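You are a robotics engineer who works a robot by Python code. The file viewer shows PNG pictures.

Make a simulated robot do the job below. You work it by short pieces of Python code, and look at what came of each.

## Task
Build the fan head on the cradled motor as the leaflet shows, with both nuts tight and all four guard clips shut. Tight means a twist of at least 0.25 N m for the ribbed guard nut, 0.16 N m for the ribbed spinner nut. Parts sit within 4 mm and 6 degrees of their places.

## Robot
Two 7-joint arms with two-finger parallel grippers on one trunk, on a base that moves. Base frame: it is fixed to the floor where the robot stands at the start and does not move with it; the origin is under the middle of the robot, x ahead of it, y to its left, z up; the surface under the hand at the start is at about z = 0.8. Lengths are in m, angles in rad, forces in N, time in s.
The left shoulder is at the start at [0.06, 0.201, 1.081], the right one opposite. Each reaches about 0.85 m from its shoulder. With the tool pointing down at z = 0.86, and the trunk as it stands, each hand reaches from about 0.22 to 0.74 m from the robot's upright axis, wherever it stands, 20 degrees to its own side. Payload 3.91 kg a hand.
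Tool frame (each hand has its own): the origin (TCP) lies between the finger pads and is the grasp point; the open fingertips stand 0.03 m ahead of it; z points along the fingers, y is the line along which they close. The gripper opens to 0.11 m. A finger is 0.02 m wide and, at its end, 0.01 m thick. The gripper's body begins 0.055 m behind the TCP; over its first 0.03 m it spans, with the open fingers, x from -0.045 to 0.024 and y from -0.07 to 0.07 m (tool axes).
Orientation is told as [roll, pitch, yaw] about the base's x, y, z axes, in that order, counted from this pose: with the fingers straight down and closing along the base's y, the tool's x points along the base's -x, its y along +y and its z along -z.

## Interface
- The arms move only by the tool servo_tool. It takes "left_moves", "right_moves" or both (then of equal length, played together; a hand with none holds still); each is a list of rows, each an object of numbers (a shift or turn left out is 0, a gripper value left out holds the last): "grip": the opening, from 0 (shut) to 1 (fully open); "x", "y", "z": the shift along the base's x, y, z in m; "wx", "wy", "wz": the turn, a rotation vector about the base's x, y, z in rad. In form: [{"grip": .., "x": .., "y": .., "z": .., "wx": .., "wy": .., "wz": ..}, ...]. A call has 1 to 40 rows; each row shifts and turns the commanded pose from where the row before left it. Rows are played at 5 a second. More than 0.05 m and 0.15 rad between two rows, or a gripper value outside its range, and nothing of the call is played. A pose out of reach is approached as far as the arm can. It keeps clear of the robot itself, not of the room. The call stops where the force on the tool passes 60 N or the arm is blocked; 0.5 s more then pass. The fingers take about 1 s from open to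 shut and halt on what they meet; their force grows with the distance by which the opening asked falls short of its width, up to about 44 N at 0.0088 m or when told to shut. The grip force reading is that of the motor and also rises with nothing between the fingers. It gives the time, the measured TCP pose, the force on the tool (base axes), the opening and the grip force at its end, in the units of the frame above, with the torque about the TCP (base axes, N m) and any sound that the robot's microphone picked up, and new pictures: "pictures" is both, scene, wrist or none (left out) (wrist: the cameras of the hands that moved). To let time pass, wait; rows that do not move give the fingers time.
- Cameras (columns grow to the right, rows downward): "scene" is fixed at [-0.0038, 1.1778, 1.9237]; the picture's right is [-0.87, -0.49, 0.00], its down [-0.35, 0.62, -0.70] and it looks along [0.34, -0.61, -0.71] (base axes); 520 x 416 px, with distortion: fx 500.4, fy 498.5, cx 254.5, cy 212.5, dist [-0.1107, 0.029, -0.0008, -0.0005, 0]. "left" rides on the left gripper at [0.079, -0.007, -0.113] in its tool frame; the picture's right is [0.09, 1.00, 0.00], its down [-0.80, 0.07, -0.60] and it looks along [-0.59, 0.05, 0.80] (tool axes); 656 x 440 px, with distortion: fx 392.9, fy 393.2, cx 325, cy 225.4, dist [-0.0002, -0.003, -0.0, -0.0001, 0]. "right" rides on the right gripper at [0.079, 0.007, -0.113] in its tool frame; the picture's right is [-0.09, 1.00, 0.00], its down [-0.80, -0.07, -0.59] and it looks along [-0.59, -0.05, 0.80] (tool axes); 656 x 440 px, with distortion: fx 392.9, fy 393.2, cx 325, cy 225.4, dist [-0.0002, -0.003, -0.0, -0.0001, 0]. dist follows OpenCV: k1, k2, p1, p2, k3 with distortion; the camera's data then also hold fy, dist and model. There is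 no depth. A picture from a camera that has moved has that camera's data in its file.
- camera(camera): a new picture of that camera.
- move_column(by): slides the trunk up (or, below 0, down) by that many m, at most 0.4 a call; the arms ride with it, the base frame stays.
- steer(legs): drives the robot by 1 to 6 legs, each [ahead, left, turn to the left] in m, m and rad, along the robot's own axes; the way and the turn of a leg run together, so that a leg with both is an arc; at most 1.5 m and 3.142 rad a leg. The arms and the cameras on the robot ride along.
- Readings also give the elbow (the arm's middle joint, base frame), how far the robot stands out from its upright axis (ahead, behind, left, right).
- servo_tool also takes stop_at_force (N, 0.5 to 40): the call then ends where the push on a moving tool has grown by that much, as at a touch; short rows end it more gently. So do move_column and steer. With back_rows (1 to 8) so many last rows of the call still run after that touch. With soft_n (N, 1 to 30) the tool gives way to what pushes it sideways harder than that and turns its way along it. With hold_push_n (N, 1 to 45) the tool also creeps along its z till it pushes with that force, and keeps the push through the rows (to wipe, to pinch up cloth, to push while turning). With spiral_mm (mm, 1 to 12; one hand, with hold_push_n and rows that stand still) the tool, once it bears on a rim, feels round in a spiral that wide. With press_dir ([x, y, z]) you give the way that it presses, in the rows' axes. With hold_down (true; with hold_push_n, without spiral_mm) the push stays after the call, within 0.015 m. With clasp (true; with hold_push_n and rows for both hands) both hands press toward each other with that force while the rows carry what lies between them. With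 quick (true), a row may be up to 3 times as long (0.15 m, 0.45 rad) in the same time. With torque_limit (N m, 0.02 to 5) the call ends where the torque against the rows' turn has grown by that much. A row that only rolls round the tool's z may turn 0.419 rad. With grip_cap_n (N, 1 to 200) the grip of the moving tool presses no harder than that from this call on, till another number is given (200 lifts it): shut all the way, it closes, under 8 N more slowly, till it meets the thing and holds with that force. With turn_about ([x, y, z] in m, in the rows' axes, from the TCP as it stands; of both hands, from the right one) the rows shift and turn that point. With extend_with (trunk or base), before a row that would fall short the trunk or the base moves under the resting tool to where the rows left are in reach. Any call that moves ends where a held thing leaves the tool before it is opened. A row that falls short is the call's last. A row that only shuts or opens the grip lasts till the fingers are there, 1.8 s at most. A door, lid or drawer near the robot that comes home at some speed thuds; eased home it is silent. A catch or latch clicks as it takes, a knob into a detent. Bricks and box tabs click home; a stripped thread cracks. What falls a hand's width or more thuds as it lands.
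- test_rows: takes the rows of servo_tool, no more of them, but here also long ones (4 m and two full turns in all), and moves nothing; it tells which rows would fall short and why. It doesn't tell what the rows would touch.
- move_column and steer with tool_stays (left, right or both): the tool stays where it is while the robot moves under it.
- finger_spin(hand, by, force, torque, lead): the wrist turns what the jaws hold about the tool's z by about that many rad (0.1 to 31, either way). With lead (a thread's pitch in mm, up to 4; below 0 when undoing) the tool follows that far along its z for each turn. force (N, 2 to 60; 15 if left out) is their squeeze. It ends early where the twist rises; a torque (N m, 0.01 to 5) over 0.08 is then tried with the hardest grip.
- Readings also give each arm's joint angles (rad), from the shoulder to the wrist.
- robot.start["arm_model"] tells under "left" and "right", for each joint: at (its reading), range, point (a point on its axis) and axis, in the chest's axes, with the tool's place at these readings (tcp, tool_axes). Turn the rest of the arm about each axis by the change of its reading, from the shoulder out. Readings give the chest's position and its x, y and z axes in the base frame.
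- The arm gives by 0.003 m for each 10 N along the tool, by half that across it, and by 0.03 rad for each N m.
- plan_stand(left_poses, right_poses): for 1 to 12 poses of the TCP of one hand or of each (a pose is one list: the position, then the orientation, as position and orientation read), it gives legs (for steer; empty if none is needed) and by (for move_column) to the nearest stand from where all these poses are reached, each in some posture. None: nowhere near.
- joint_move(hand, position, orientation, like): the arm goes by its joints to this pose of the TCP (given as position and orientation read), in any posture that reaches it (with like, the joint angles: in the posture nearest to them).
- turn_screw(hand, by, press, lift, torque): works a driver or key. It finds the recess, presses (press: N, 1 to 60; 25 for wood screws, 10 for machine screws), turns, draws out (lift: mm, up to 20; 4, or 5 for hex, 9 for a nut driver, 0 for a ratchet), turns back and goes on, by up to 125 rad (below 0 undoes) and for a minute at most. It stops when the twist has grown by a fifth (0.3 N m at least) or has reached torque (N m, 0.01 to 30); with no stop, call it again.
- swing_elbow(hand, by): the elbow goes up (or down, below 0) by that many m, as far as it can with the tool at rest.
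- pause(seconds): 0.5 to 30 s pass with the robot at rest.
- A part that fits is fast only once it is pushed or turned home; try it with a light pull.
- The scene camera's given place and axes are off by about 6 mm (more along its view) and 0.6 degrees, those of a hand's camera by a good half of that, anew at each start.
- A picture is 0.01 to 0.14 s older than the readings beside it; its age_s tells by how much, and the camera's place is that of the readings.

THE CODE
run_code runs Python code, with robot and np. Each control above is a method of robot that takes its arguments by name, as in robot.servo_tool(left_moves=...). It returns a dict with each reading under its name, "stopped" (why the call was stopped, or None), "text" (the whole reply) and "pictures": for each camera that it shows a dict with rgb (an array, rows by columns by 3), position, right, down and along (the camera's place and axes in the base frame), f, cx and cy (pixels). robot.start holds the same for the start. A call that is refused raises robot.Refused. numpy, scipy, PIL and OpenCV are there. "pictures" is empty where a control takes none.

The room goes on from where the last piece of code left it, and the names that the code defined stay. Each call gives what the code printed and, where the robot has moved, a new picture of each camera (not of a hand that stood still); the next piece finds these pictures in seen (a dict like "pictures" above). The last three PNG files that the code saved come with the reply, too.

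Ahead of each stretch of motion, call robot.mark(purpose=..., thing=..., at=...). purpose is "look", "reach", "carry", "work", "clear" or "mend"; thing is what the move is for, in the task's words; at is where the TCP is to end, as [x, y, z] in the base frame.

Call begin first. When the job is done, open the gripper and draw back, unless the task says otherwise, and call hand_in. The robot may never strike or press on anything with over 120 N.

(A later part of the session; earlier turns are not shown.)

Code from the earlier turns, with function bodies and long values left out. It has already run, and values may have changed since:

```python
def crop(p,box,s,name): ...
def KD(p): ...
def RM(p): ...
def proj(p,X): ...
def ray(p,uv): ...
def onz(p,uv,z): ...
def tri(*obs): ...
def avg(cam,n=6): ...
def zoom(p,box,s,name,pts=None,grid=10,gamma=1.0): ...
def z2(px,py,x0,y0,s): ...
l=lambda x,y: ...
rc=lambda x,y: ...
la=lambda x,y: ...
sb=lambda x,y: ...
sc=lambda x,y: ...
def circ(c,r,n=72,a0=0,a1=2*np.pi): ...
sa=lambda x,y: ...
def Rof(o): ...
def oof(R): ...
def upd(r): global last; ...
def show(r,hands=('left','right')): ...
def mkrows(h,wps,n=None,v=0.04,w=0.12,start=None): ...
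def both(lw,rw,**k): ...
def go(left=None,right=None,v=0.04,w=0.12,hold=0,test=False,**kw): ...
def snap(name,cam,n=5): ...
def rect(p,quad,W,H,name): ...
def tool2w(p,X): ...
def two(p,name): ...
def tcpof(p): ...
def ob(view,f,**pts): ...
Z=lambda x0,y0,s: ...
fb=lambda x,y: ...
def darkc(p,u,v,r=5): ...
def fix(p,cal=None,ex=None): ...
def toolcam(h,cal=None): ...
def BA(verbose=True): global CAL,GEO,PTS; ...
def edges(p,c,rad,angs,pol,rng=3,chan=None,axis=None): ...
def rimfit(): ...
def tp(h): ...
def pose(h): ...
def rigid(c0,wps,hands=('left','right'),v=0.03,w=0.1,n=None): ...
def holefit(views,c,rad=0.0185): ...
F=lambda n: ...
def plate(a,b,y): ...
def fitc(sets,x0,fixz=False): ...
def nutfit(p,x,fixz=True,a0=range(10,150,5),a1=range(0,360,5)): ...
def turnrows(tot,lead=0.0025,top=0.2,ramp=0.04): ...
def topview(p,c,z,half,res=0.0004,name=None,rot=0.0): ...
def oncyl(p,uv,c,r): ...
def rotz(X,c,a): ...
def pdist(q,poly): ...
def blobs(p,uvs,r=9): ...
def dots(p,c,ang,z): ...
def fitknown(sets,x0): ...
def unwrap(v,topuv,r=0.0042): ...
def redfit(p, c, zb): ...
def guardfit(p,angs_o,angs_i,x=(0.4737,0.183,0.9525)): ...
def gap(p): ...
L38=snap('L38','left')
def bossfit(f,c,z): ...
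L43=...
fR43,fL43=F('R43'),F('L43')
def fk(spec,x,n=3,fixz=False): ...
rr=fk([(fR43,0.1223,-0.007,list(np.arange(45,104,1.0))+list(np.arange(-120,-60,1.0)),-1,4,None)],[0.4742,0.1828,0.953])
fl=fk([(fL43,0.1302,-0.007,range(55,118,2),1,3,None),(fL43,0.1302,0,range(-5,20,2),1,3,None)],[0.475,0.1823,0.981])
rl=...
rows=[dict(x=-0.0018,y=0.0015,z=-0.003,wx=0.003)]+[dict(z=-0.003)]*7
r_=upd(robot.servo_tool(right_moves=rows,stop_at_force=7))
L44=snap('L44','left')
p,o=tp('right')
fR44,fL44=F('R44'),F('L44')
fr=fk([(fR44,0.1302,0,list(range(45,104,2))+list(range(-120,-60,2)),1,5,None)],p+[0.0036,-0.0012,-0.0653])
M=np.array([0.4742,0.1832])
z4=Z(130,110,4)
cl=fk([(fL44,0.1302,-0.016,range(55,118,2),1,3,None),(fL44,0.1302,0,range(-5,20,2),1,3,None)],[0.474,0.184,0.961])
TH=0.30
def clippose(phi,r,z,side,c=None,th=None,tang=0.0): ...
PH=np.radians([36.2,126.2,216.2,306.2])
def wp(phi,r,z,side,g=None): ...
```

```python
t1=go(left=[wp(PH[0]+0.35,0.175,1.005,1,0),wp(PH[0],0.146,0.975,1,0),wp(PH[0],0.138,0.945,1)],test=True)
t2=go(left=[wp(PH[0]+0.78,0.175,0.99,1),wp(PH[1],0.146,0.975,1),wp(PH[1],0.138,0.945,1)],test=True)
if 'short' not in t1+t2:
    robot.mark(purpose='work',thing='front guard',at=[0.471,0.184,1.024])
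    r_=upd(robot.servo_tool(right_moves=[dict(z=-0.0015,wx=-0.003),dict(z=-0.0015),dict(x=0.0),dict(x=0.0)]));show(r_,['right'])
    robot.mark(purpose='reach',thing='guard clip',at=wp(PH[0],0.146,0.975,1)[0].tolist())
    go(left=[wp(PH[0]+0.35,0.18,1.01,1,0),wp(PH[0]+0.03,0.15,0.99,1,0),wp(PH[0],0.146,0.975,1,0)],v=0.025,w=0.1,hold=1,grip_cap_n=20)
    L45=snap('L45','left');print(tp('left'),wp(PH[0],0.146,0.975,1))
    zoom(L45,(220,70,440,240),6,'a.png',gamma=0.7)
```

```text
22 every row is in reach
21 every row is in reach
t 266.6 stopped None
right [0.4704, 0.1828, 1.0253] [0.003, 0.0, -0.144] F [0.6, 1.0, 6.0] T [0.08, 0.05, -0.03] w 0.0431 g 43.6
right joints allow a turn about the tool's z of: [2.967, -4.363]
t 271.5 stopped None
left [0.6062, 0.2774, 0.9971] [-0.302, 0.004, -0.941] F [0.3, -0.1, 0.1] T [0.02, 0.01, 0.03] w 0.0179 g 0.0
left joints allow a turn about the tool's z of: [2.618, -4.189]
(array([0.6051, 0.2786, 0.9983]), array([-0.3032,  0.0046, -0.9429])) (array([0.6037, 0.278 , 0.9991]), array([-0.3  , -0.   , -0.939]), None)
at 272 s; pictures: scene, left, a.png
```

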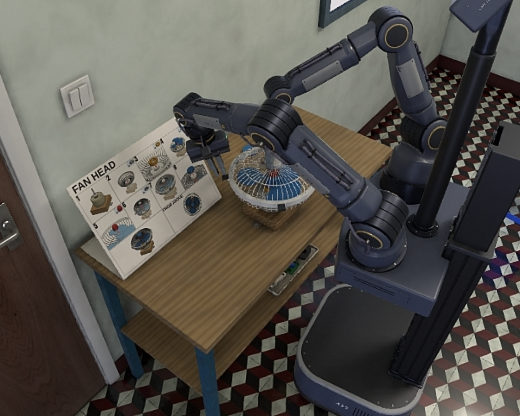

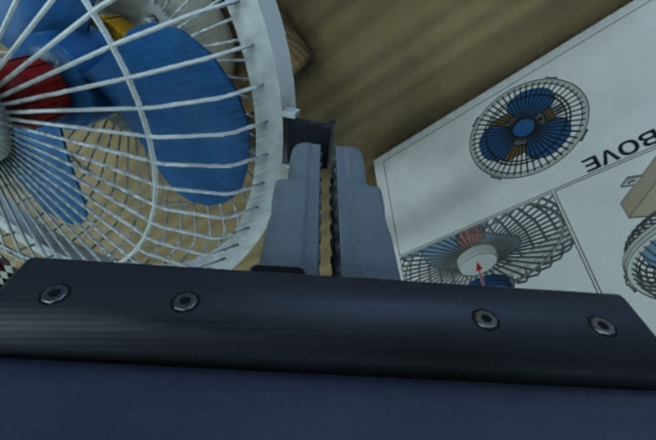

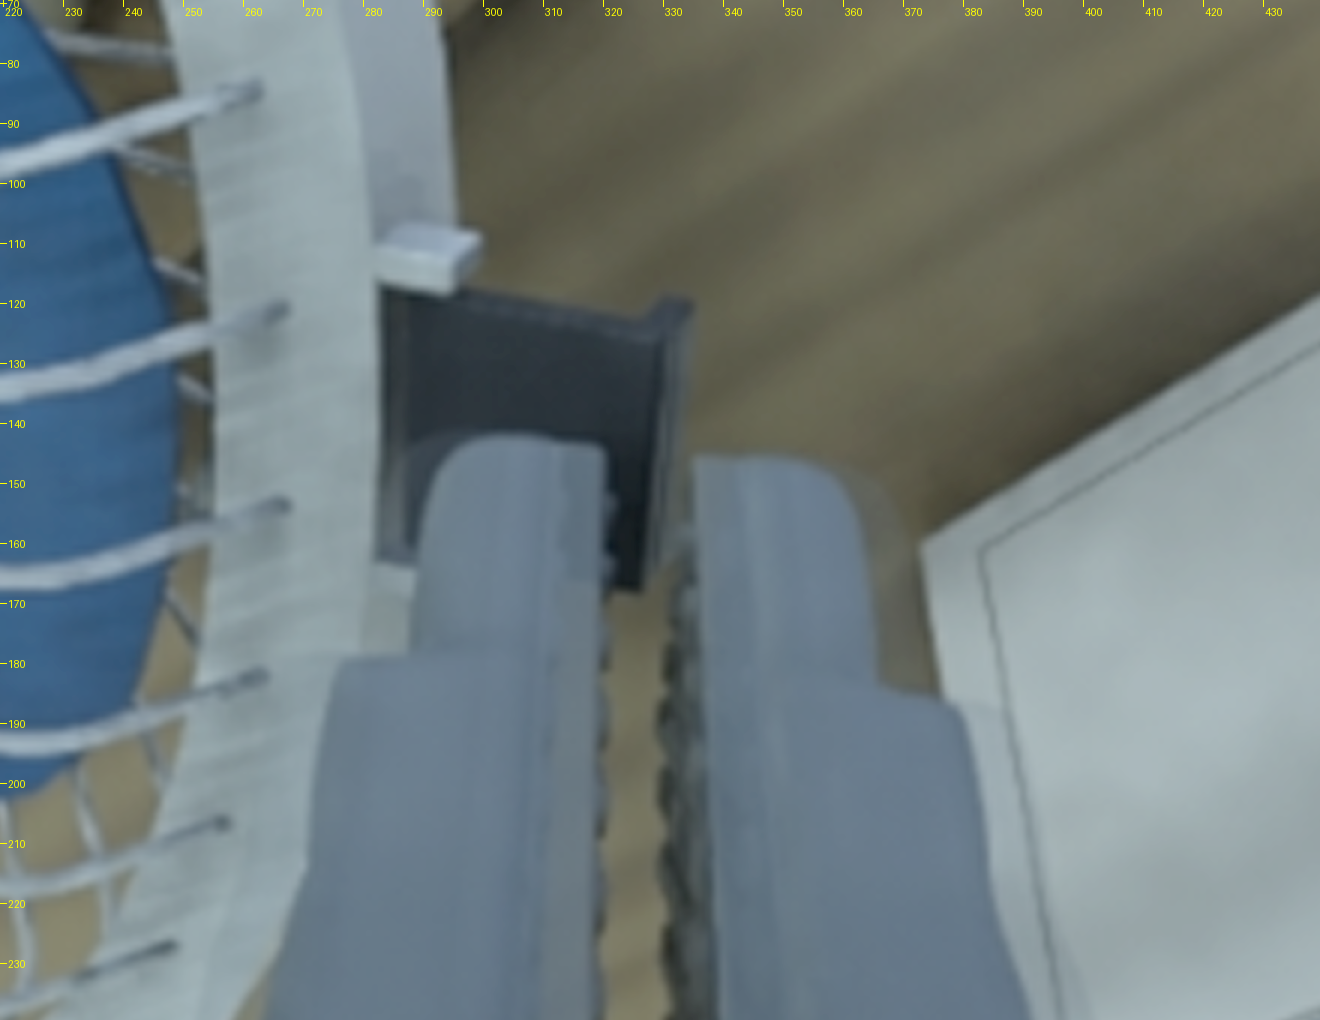

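```python
L46=snap('L46','left');f=F('L46');p,R=tcpof(L46)
def cliprel(f,phi,uvs,zs):
    e=np.array([np.cos(phi),np.sin(phi)]);t=np.array([-np.sin(phi),np.cos(phi)])
    out=[]
    for uv,z in zip(uvs,zs):
        d=onz(f,[uv],z)[0][:2]-M;out.append((d@e,d@t))
    return np.array(out)
def corner(h,phi,side):
    p,o=tp(h);c=p+Rof(o)@np.array([0,-side*0.0067,0.0273]);d=c[:2]-M
    return np.array([d@[np.cos(phi),np.sin(phi)],d@[-np.sin(phi),np.cos(phi)],c[2]])
zc=Z(220,70,6)
for z in (0.959,0.961): print(z,cliprel(f,PH[0],[zc(380,285),zc(376,545),zc(452,256),zc(447,293),zc(662,340),zc(641,590)],[z,z,z,z,z-0.002,z-0.002]))
print('corner',corner('left',PH[0],1))
def cyl(phi,r,t,z):
    return np.array([M[0]+r*np.cos(phi)-t*np.sin(phi),M[1]+r*np.sin(phi)+t*np.cos(phi),z])
pts=[cyl(PH[0],r,t,z) for r,t,z in[(0.1302,0.012,0.961),(0.1302,0.012,0.945),(0.135,0.012,0.961),(0.135,0.012,0.953),(0.15,0.01,0.959),(0.15,0.01,0.951),(0.15,-0.01,0.959)]]
zoom(f,(240,80,380,200),9,'a.png',gamma=0.6,pts=proj(f,pts))
```

```text
0.959 [[ 0.1299  0.0129]
 [ 0.1301 -0.0069]
 [ 0.1351  0.0159]
 [ 0.1349  0.0133]
 [ 0.1498  0.0122]
 [ 0.1501 -0.0069]]
0.961 [[ 0.1307  0.0137]
 [ 0.1309 -0.0058]
 [ 0.1358  0.0167]
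 [ 0.1356  0.0141]
 [ 0.1503  0.013 ]
 [ 0.1506 -0.0058]]
corner [ 0.1474 -0.0002  0.9743]
at 272 s; pictures: a.png
```

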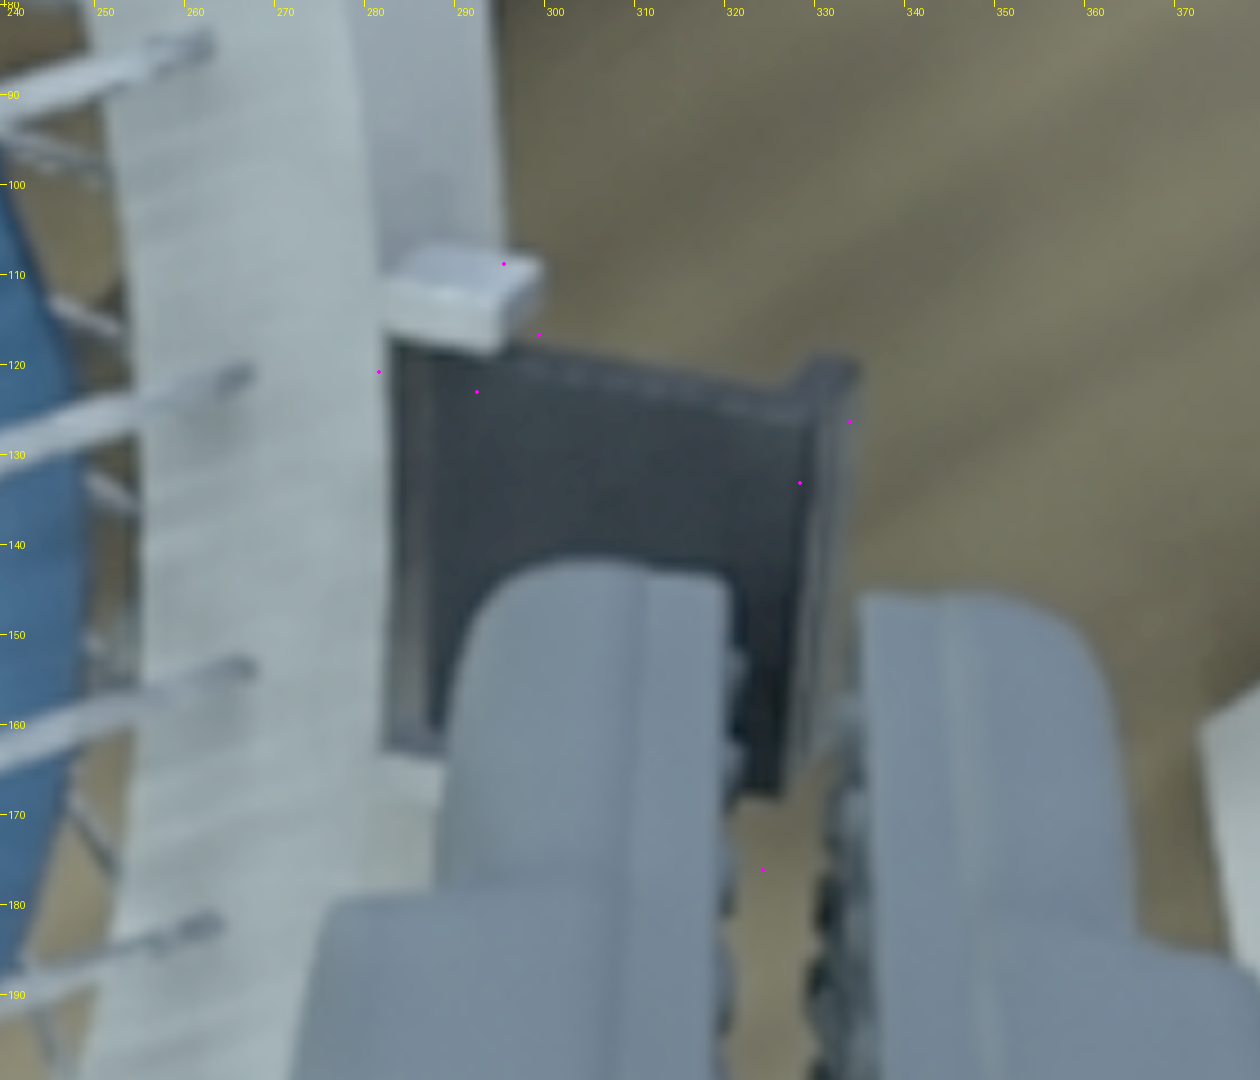

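```python
HR,HZ=0.1328,0.957
def arc(rho=0.012,d=0.0045,over=0.0025,angs=(0,15,30,45,60,75,90)):
    P=[(HR+rho*np.cos(a)+d*np.sin(a),HZ-rho*np.sin(a)+d*np.cos(a)) for a in np.radians(angs)]
    return P+[(P[-1][0]-over/2,P[-1][1]),(P[-1][0]-over,P[-1][1])]
def cliprows(h,phi,side,tang,pts,dr=0.0,dz=0.0):
    c=corner(h,phi,side);cur=cyl(phi,*c);rows=[]
    for r,z in pts:
        q=cyl(phi,r+dr,tang,z+dz);d=q-cur;cur=q;rows.append(dict(x=float(d[0]),y=float(d[1]),z=float(d[2])))
    return rows
pts=[(0.146,0.970),(0.1448,0.9655)]+arc()
rows=cliprows('left',PH[0],1,0.003,pts,dr=0.0003);rows=[dict(grip=0)]+rows
robot.mark(purpose='work',thing='guard clip',at=wp(PH[0],0.137,0.945,1)[0].tolist())
r_=upd(robot.servo_tool(left_moves=rows,stop_at_force=15));show(r_)
print(corner('left',PH[0],1))
L47=snap('L47','left');zoom(L47,(240,80,380,220),8,'a.png',gamma=0.6)
```

```text
t 274.9 stopped None
left [0.5944, 0.2743, 0.969] [-0.295, 0.005, -0.94] F [4.2, 4.5, 2.1] T [0.12, -0.06, 0.0] w 0.0001 g 29.4
right [0.4683, 0.1816, 1.0256] [0.003, 0.0, -0.144] F [-2.5, -0.7, 6.7] T [0.06, 0.01, -0.01] w 0.0431 g 44.2
left joints allow a turn about the tool's z of: [2.618, -4.189] | heard: click
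[0.1365 0.0035 0.9448]
at 275 s; pictures: scene, left, a.png
```

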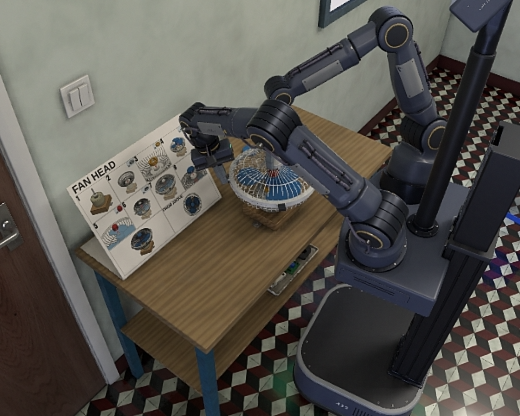

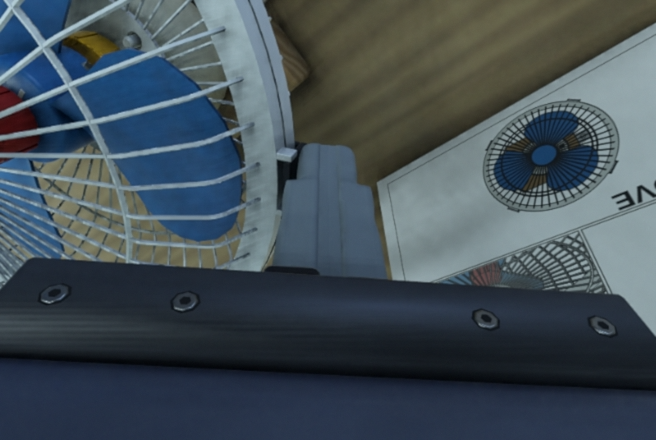

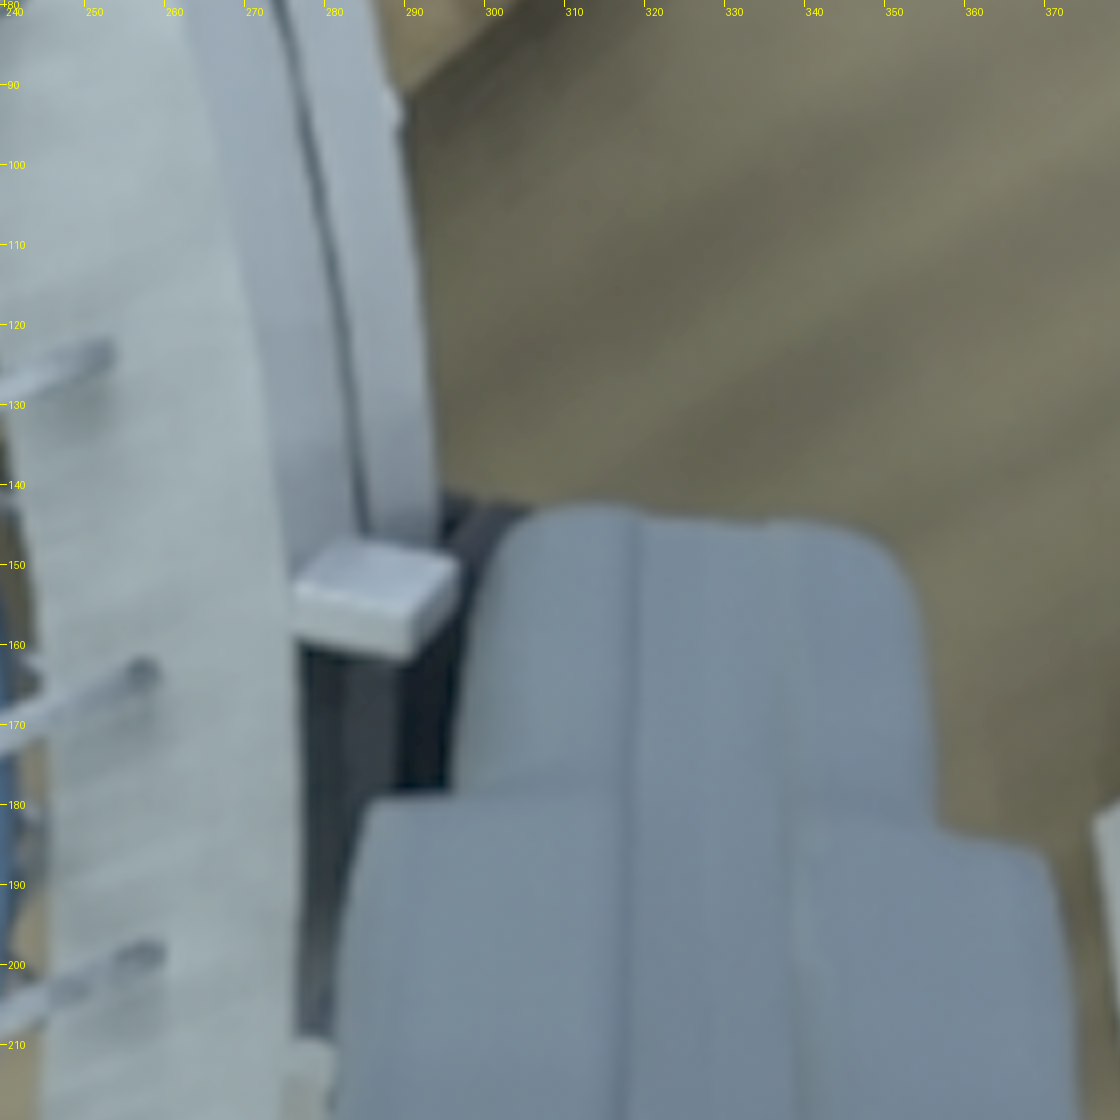

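```python
PH=np.radians(37.0+np.array([0,90,180,270]))
def around(p0,p1,side):
    d=p1-p0
    return [wp(p0,0.155,0.955,side),wp(p0+0.2*d,0.17,0.978,side),wp(p0+0.4*d,0.172,0.985,side),wp(p0+0.6*d,0.17,0.988,side),wp(p0+0.8*d,0.162,0.987,side),wp(p1-0.02*d,0.149,0.982,side),wp(p1,0.146,0.975,side)]
lw=around(PH[0],PH[1],1)
t=go(left=lw,v=0.025,w=0.12,test=True)
if 'short' not in t:
    robot.mark(purpose='reach',thing='guard clip',at=lw[-1][0].tolist())
    go(left=lw,v=0.025,w=0.12)
    L48=snap('L48','left');print(corner('left',PH[1],1))
    zoom(L48,(240,80,380,200),9,'a.png',gamma=0.6)
```

```text
16 every row is in reach
t 279.2 stopped None
left [0.3774, 0.3103, 0.9986] [-0.302, -0.002, 0.648] F [1.3, -0.2, -0.5] T [-0.01, 0.01, 0.01] w 0.0001 g 29.2
left joints allow a turn about the tool's z of: [3.84, -2.094]
[0.1448 0.0011 0.9748]
at 279 s; pictures: scene, left, a.png
```

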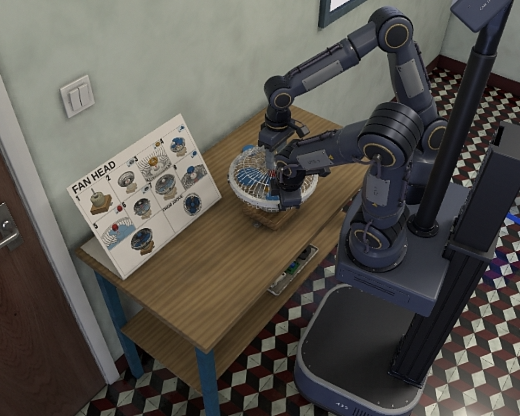

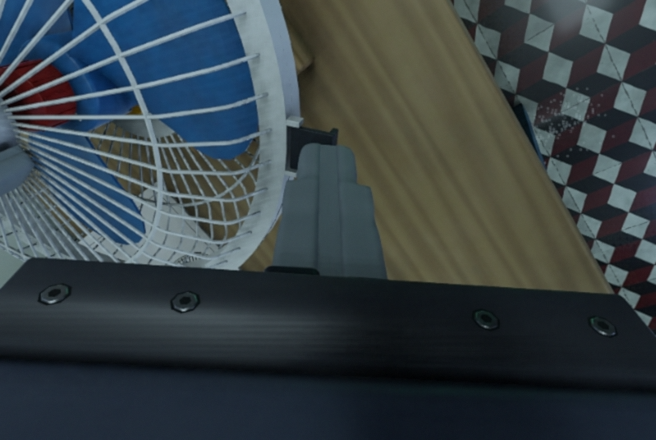

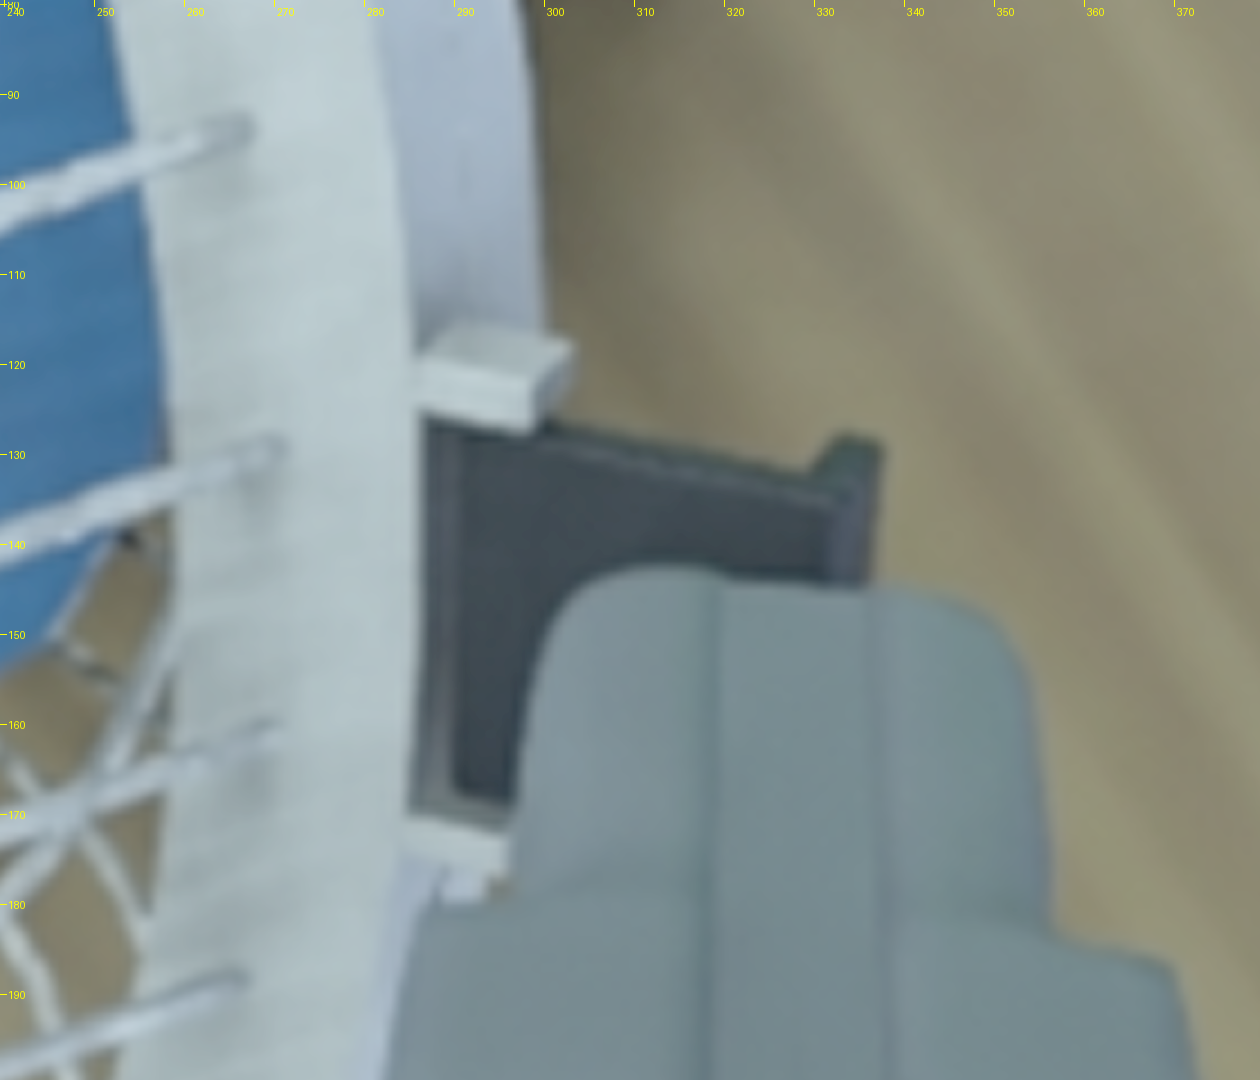

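```python
zd=Z(240,80,9)
q=cliprel(F('L48'),PH[1],[zd(420,413),zd(408,815)],[0.960,0.960]);print(q)
dr=q[:,0].mean()-0.1300;tg=q[:,1].mean();print(dr,tg)
robot.mark(purpose='work',thing='guard clip',at=wp(PH[1],0.137,0.945,1)[0].tolist())
r_=upd(robot.servo_tool(left_moves=cliprows('left',PH[1],1,tg,pts,dr=dr),stop_at_force=15));show(r_)
print(corner('left',PH[1],1))
L49=snap('L49','left');zoom(L49,(240,80,380,220),8,'a.png',gamma=0.6)
```

```text
[[ 0.1291  0.0109]
 [ 0.129  -0.0101]]
-0.0009480694414027435 0.0004004318147562344
t 281.8 stopped None
left [0.3827, 0.3034, 0.9685] [-0.297, -0.001, 0.646] F [-2.7, 3.7, 1.4] T [0.09, 0.08, 0.01] w 0.0001 g 28.8
right [0.4696, 0.1813, 1.0247] [0.002, -0.001, -0.14] F [0.3, -2.4, 6.2] T [0.09, 0.09, 0.08] w 0.0431 g 44.4
left joints allow a turn about the tool's z of: [4.712, -3.491] | heard: click
[ 0.1369 -0.0009  0.9445]
at 282 s; pictures: scene, left, a.png
```

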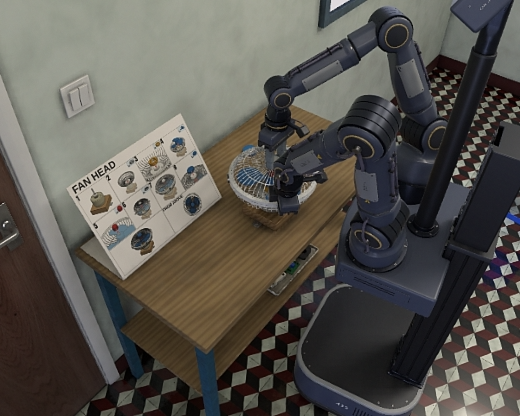

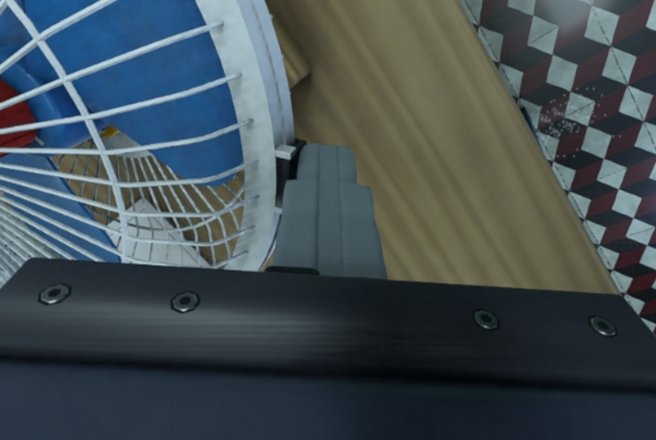

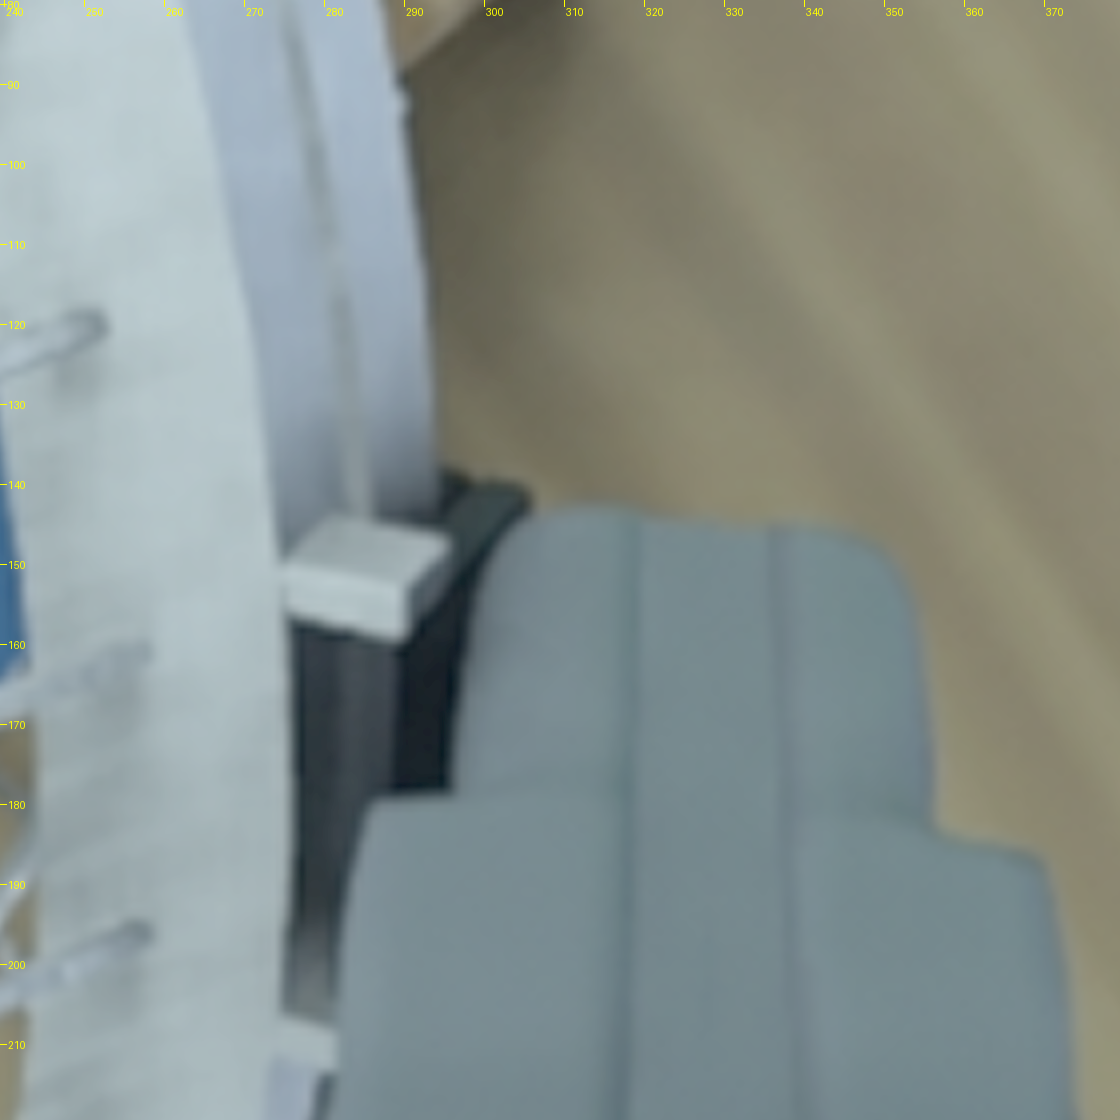

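```python
pr,or_=tp('right')
lw=[wp(PH[1],0.157,0.955,1),wp(PH[1],0.185,1.0,1,0.11),([0.355,0.365,1.07],[-0.1,-0.25,-0.2],0.11),([0.36,0.37,1.10],[0,-0.55,-0.95],0.11)]
rw=[(pr+[0,0,0.025],None,0.06),([0.43,0.15,1.056],[0.08,0,-0.45],0),wp(PH[2],0.135,1.005,-1,0),wp(PH[2],0.146,0.985,-1,0),wp(PH[2],0.146,0.976,-1,0)]
t=go(lw,rw,v=0.025,w=0.12,test=True)
t2=go(right=rw+[wp(PH[2],0.137,0.945,-1)],test=True)
if 'short' not in t+t2:
    robot.mark(purpose='clear',thing='front guard',at=(pr+[0,0,0.025]).tolist())
    r_=upd(robot.servo_tool(right_moves=[dict(grip=0.06/0.11,z=0.002)],grip_cap_n=200));show(r_,['right'])
    robot.mark(purpose='reach',thing='guard clip',at=rw[-1][0].tolist())
    go(lw,rw,v=0.025,w=0.12,grip_cap_n=200)
    R50=snap('R50','right');L50=snap('L50','left');print(corner('right',PH[2],-1))
    zoom(R50,(270,80,410,200),9,'a.png',gamma=0.7)
```

```text
20 every row is in reach
11 every row is in reach
t 282.8 stopped None
right [0.4694, 0.1818, 1.0245] [0.0, 0.0, -0.14] F [-0.3, 0.3, 0.0] T [-0.01, 0.0, -0.01] w 0.0599 g 0.1
right joints allow a turn about the tool's z of: [2.967, -4.363]
t 287.8 stopped None
left [0.3602, 0.3694, 1.0993] [-0.003, -0.546, -0.948] F [0.4, -0.4, -0.2] T [-0.01, 0.0, 0.0] w 0.1096 g 0.1
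right [0.3448, 0.0864, 0.9986] [0.297, 0.001, -0.924] F [-0.5, -0.2, -0.5] T [0.0, 0.02, -0.01] w 0.0002 g 21.4
left joints allow a turn about the tool's z of: [3.142, -5.411] | right joints allow a turn about the tool's z of: [2.269, -5.236]
[ 0.1476 -0.001   0.9747]
at 288 s; pictures: scene, right, left, a.png
```

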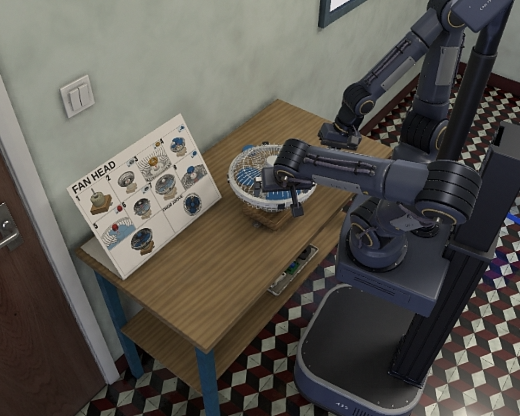

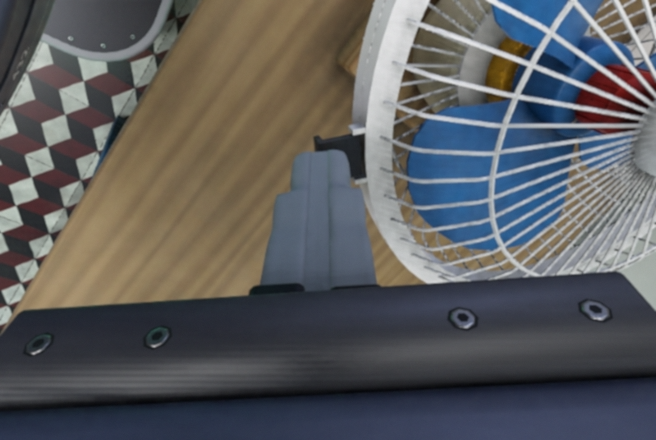

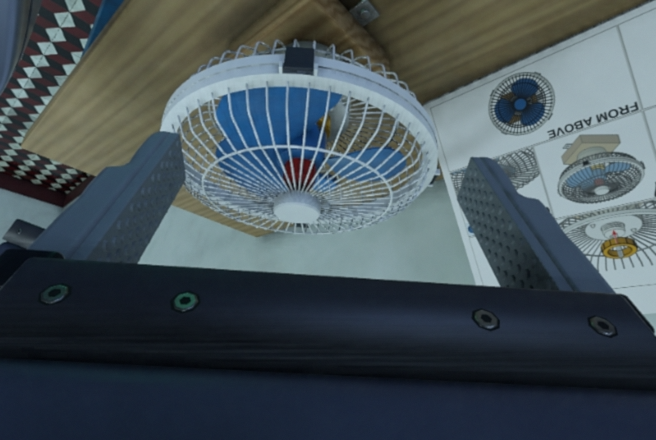

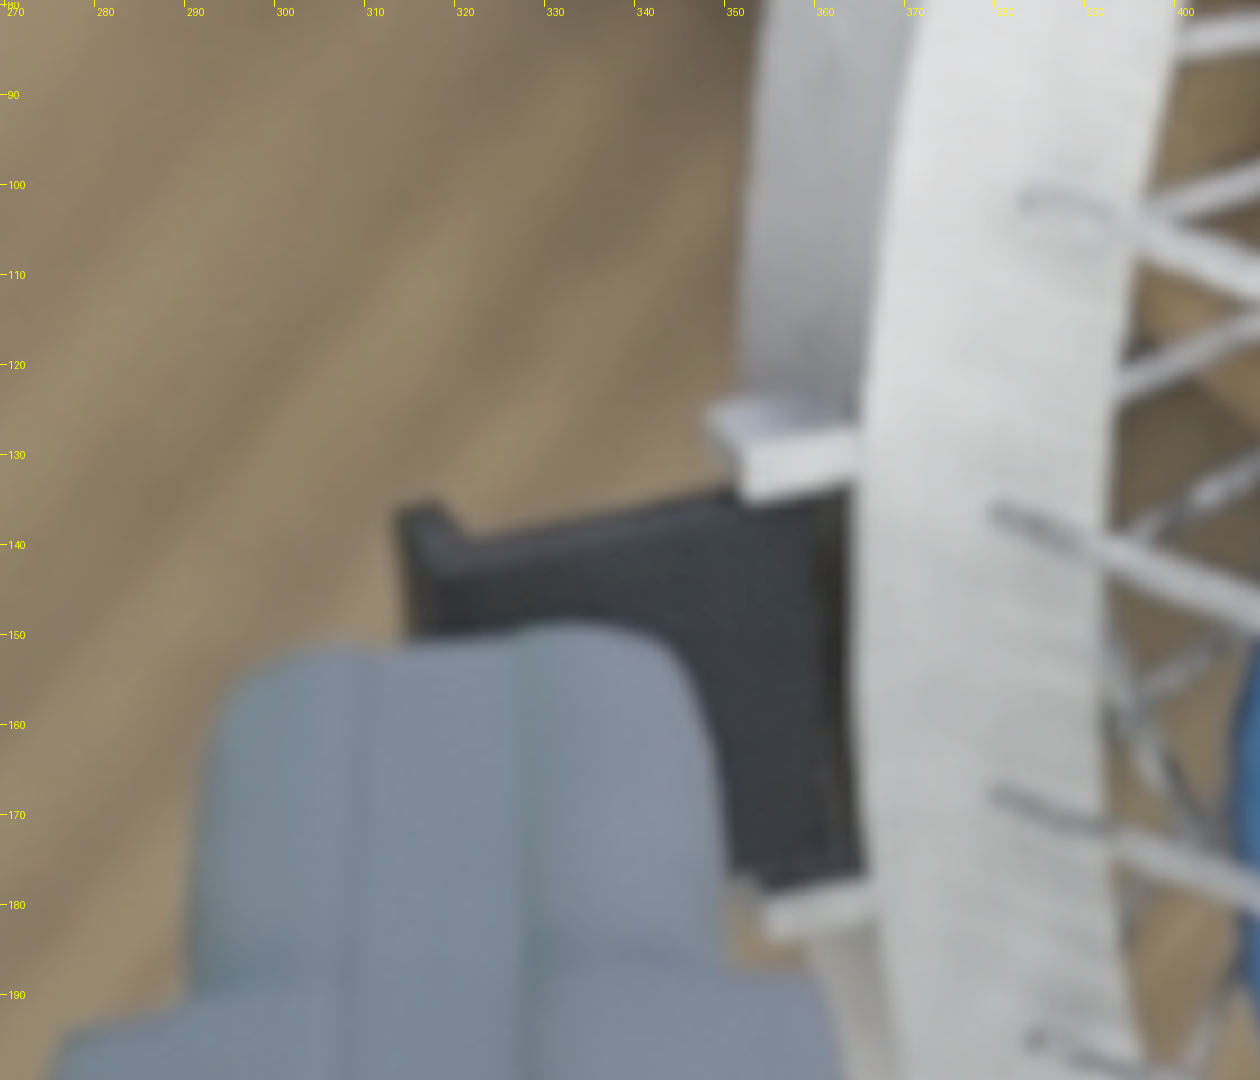

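```python
zd=Z(270,80,9)
q=cliprel(F('R50'),PH[2],[zd(853,487),zd(867,878)],[0.960,0.960]);print(q)
dr=q[:,0].mean()-0.1300;tg=q[:,1].mean();print(dr,tg)
robot.mark(purpose='work',thing='guard clip',at=wp(PH[2],0.137,0.945,-1)[0].tolist())
r_=upd(robot.servo_tool(right_moves=cliprows('right',PH[2],-1,tg,pts,dr=dr),stop_at_force=15));show(r_,['right'])
print(corner('right',PH[2],-1))
R51=snap('R51','right');zoom(R51,(270,80,410,220),8,'a.png',gamma=0.7)
```

```text
[[ 0.1306 -0.0099]
 [ 0.1305  0.0108]]
0.0005278594425912053 0.00046483454109802827
t 290.3 stopped None
right [0.3531, 0.0929, 0.969] [0.296, 0.002, -0.924] F [-4.5, -2.1, 2.2] T [-0.03, 0.12, 0.03] w 0.0002 g 21.6
right joints allow a turn about the tool's z of: [2.269, -5.585] | heard: click
[0.1344 0.0015 0.9457]
at 290 s; pictures: scene, right, a.png
```

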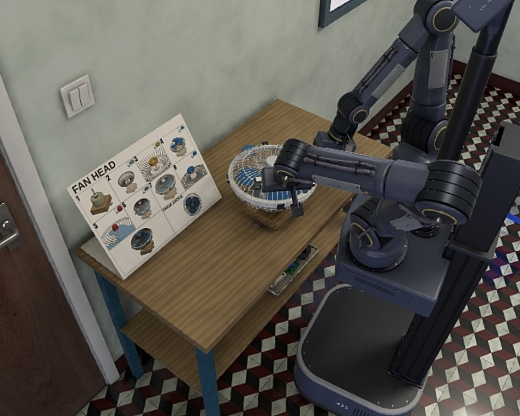

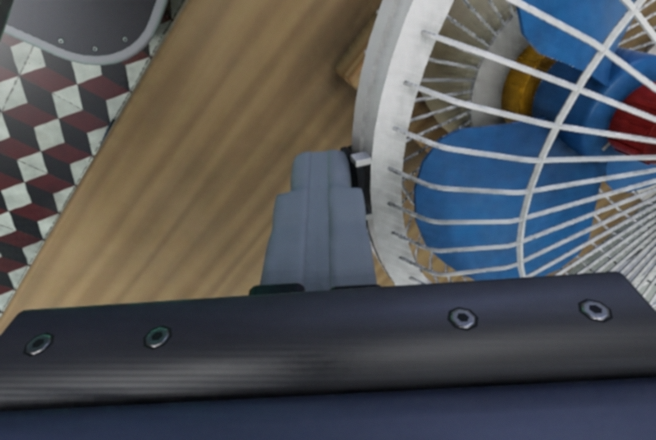

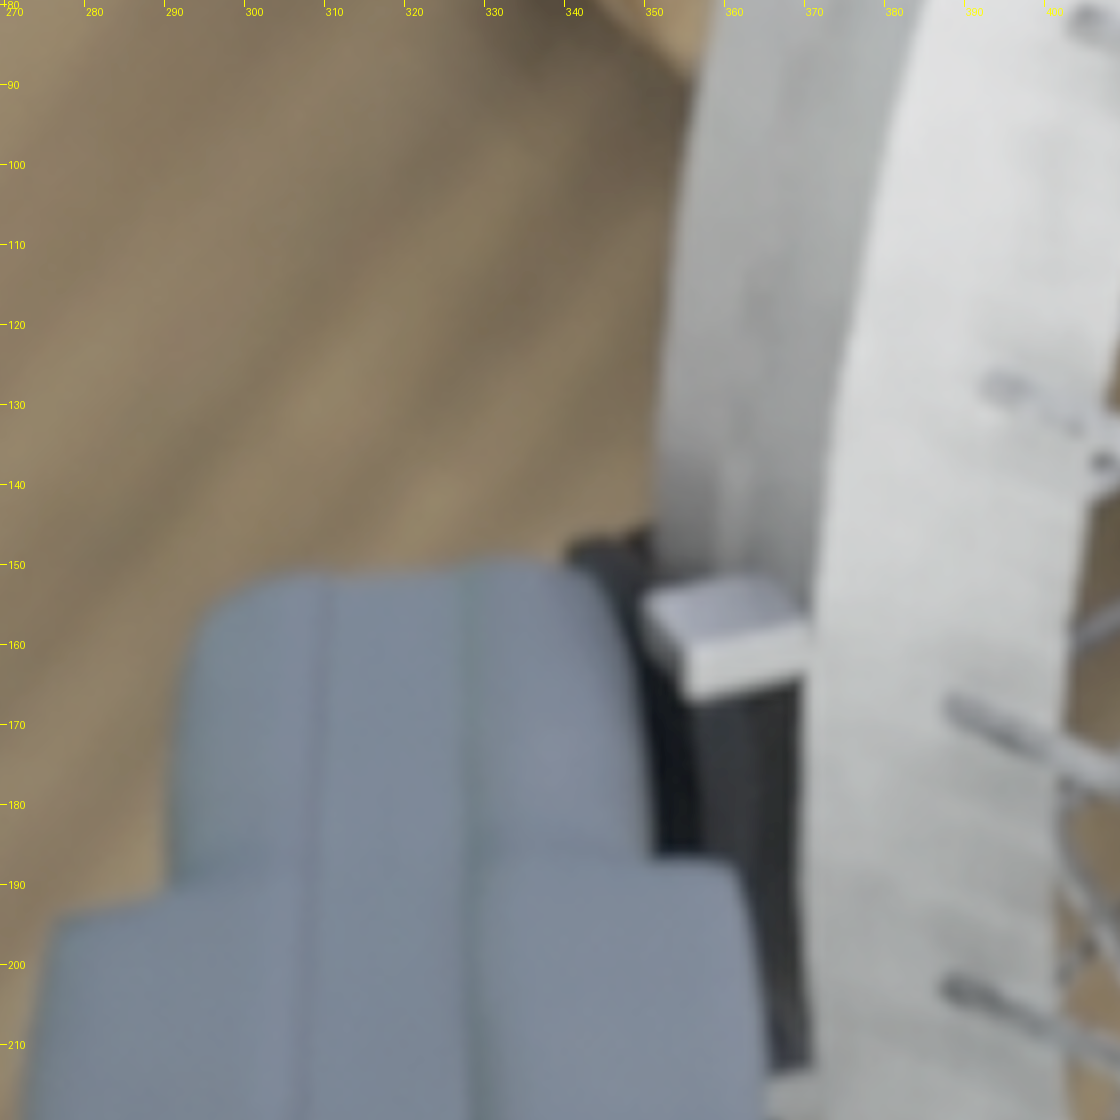

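```python
rw=around(PH[2],PH[3],-1)
t=go(right=rw,v=0.025,w=0.12,test=True)
if 'short' not in t:
    robot.mark(purpose='reach',thing='guard clip',at=rw[-1][0].tolist())
    go(right=rw,v=0.025,w=0.12)
    R52=snap('R52','right');print(corner('right',PH[3],-1))
    zoom(R52,(270,80,410,200),9,'a.png',gamma=0.7)
```

```text
16 every row is in reach
t 294.1 stopped None
right [0.5709, 0.0544, 0.9971] [0.303, 0.005, 0.645] F [1.0, -0.2, -0.2] T [0.01, -0.01, -0.03] w 0.0002 g 21.5
right joints allow a turn about the tool's z of: [4.014, -3.142]
[0.1465 0.0025 0.9744]
at 294 s; pictures: scene, right, a.png
```

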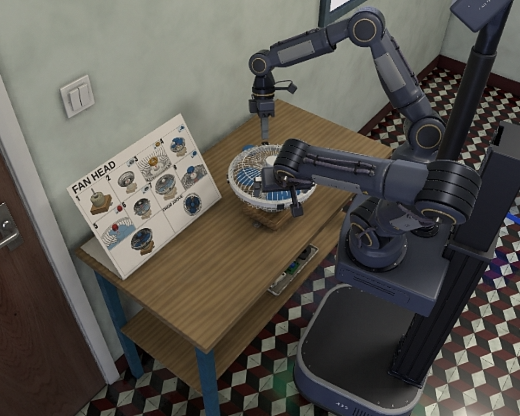

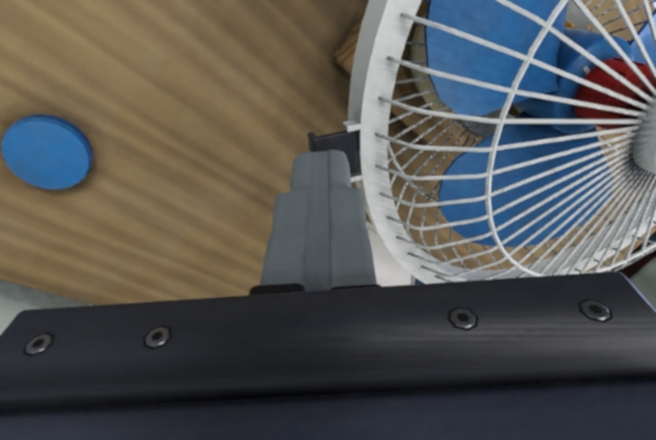

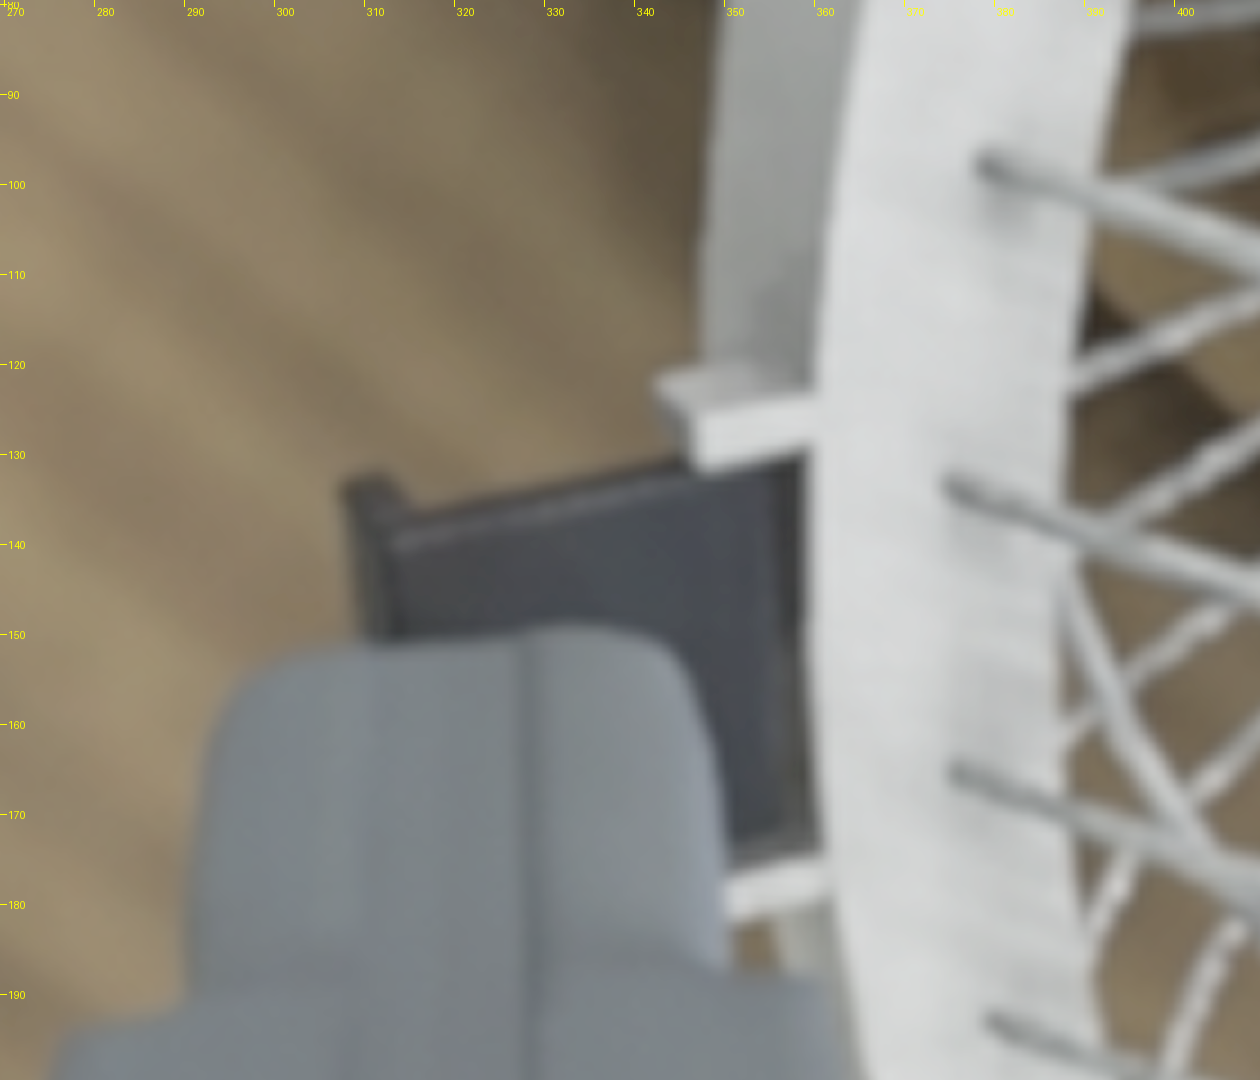

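```python
q=cliprel(F('R52'),PH[3],[zd(808,450),zd(824,853)],[0.960,0.960]);print(q)
dr=q[:,0].mean()-0.1300;tg=q[:,1].mean();print(dr,tg)
robot.mark(purpose='work',thing='guard clip',at=wp(PH[3],0.137,0.945,-1)[0].tolist())
r_=upd(robot.servo_tool(right_moves=cliprows('right',PH[3],-1,tg,pts,dr=dr),stop_at_force=15));show(r_,['right'])
print(corner('right',PH[3],-1))
R53=snap('R53','right');zoom(R53,(270,80,410,220),8,'a.png',gamma=0.7)
BC=(-1,0,1)
x=np.array([0.6765,-0.041,0.813,0.024])
for it in range(3):
    sets=[(F('R21'),edges(F('R21'),x[:3],x[3],range(-30,100,8),1,5,BC),0),(F('R52'),edges(F('R52'),x[:3],x[3],range(-110,30,8),1,5,BC),0),(F('R30'),edges(F('R30'),x[:3],x[3],range(40,130,8),1,5,BC),0),(F('R1'),edges(F('R1'),x[:3],x[3],range(-90,90,8),1,4,BC),0)]
    x,sd,md=fitc(sets,x)
print('cap',x,sd,md);CAP=x
zoom(F('R21'),(546,95,656,205),8,'b.png',pts=proj(F('R21'),np.r_[circ(x[:3],x[3],36),circ([x[0],x[1],0.8015],x[3],36)]))
```

```text
[[ 0.1316 -0.0087]
 [ 0.1316  0.0122]]
0.0015897306078795914 0.001732052155691781
t 296.6 stopped None
right [0.5644, 0.0626, 0.969] [0.3, 0.004, 0.643] F [1.1, -2.7, -0.8] T [-0.07, -0.04, -0.03] w 0.0002 g 21.8
right joints allow a turn about the tool's z of: [4.014, -3.142] | heard: click
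[0.1367 0.0008 0.9446]
cap [ 0.6769 -0.0413  0.8161  0.0241] 0.4410725340312415 0.236744804628531
at 297 s; pictures: scene, right, a.png, b.png
```

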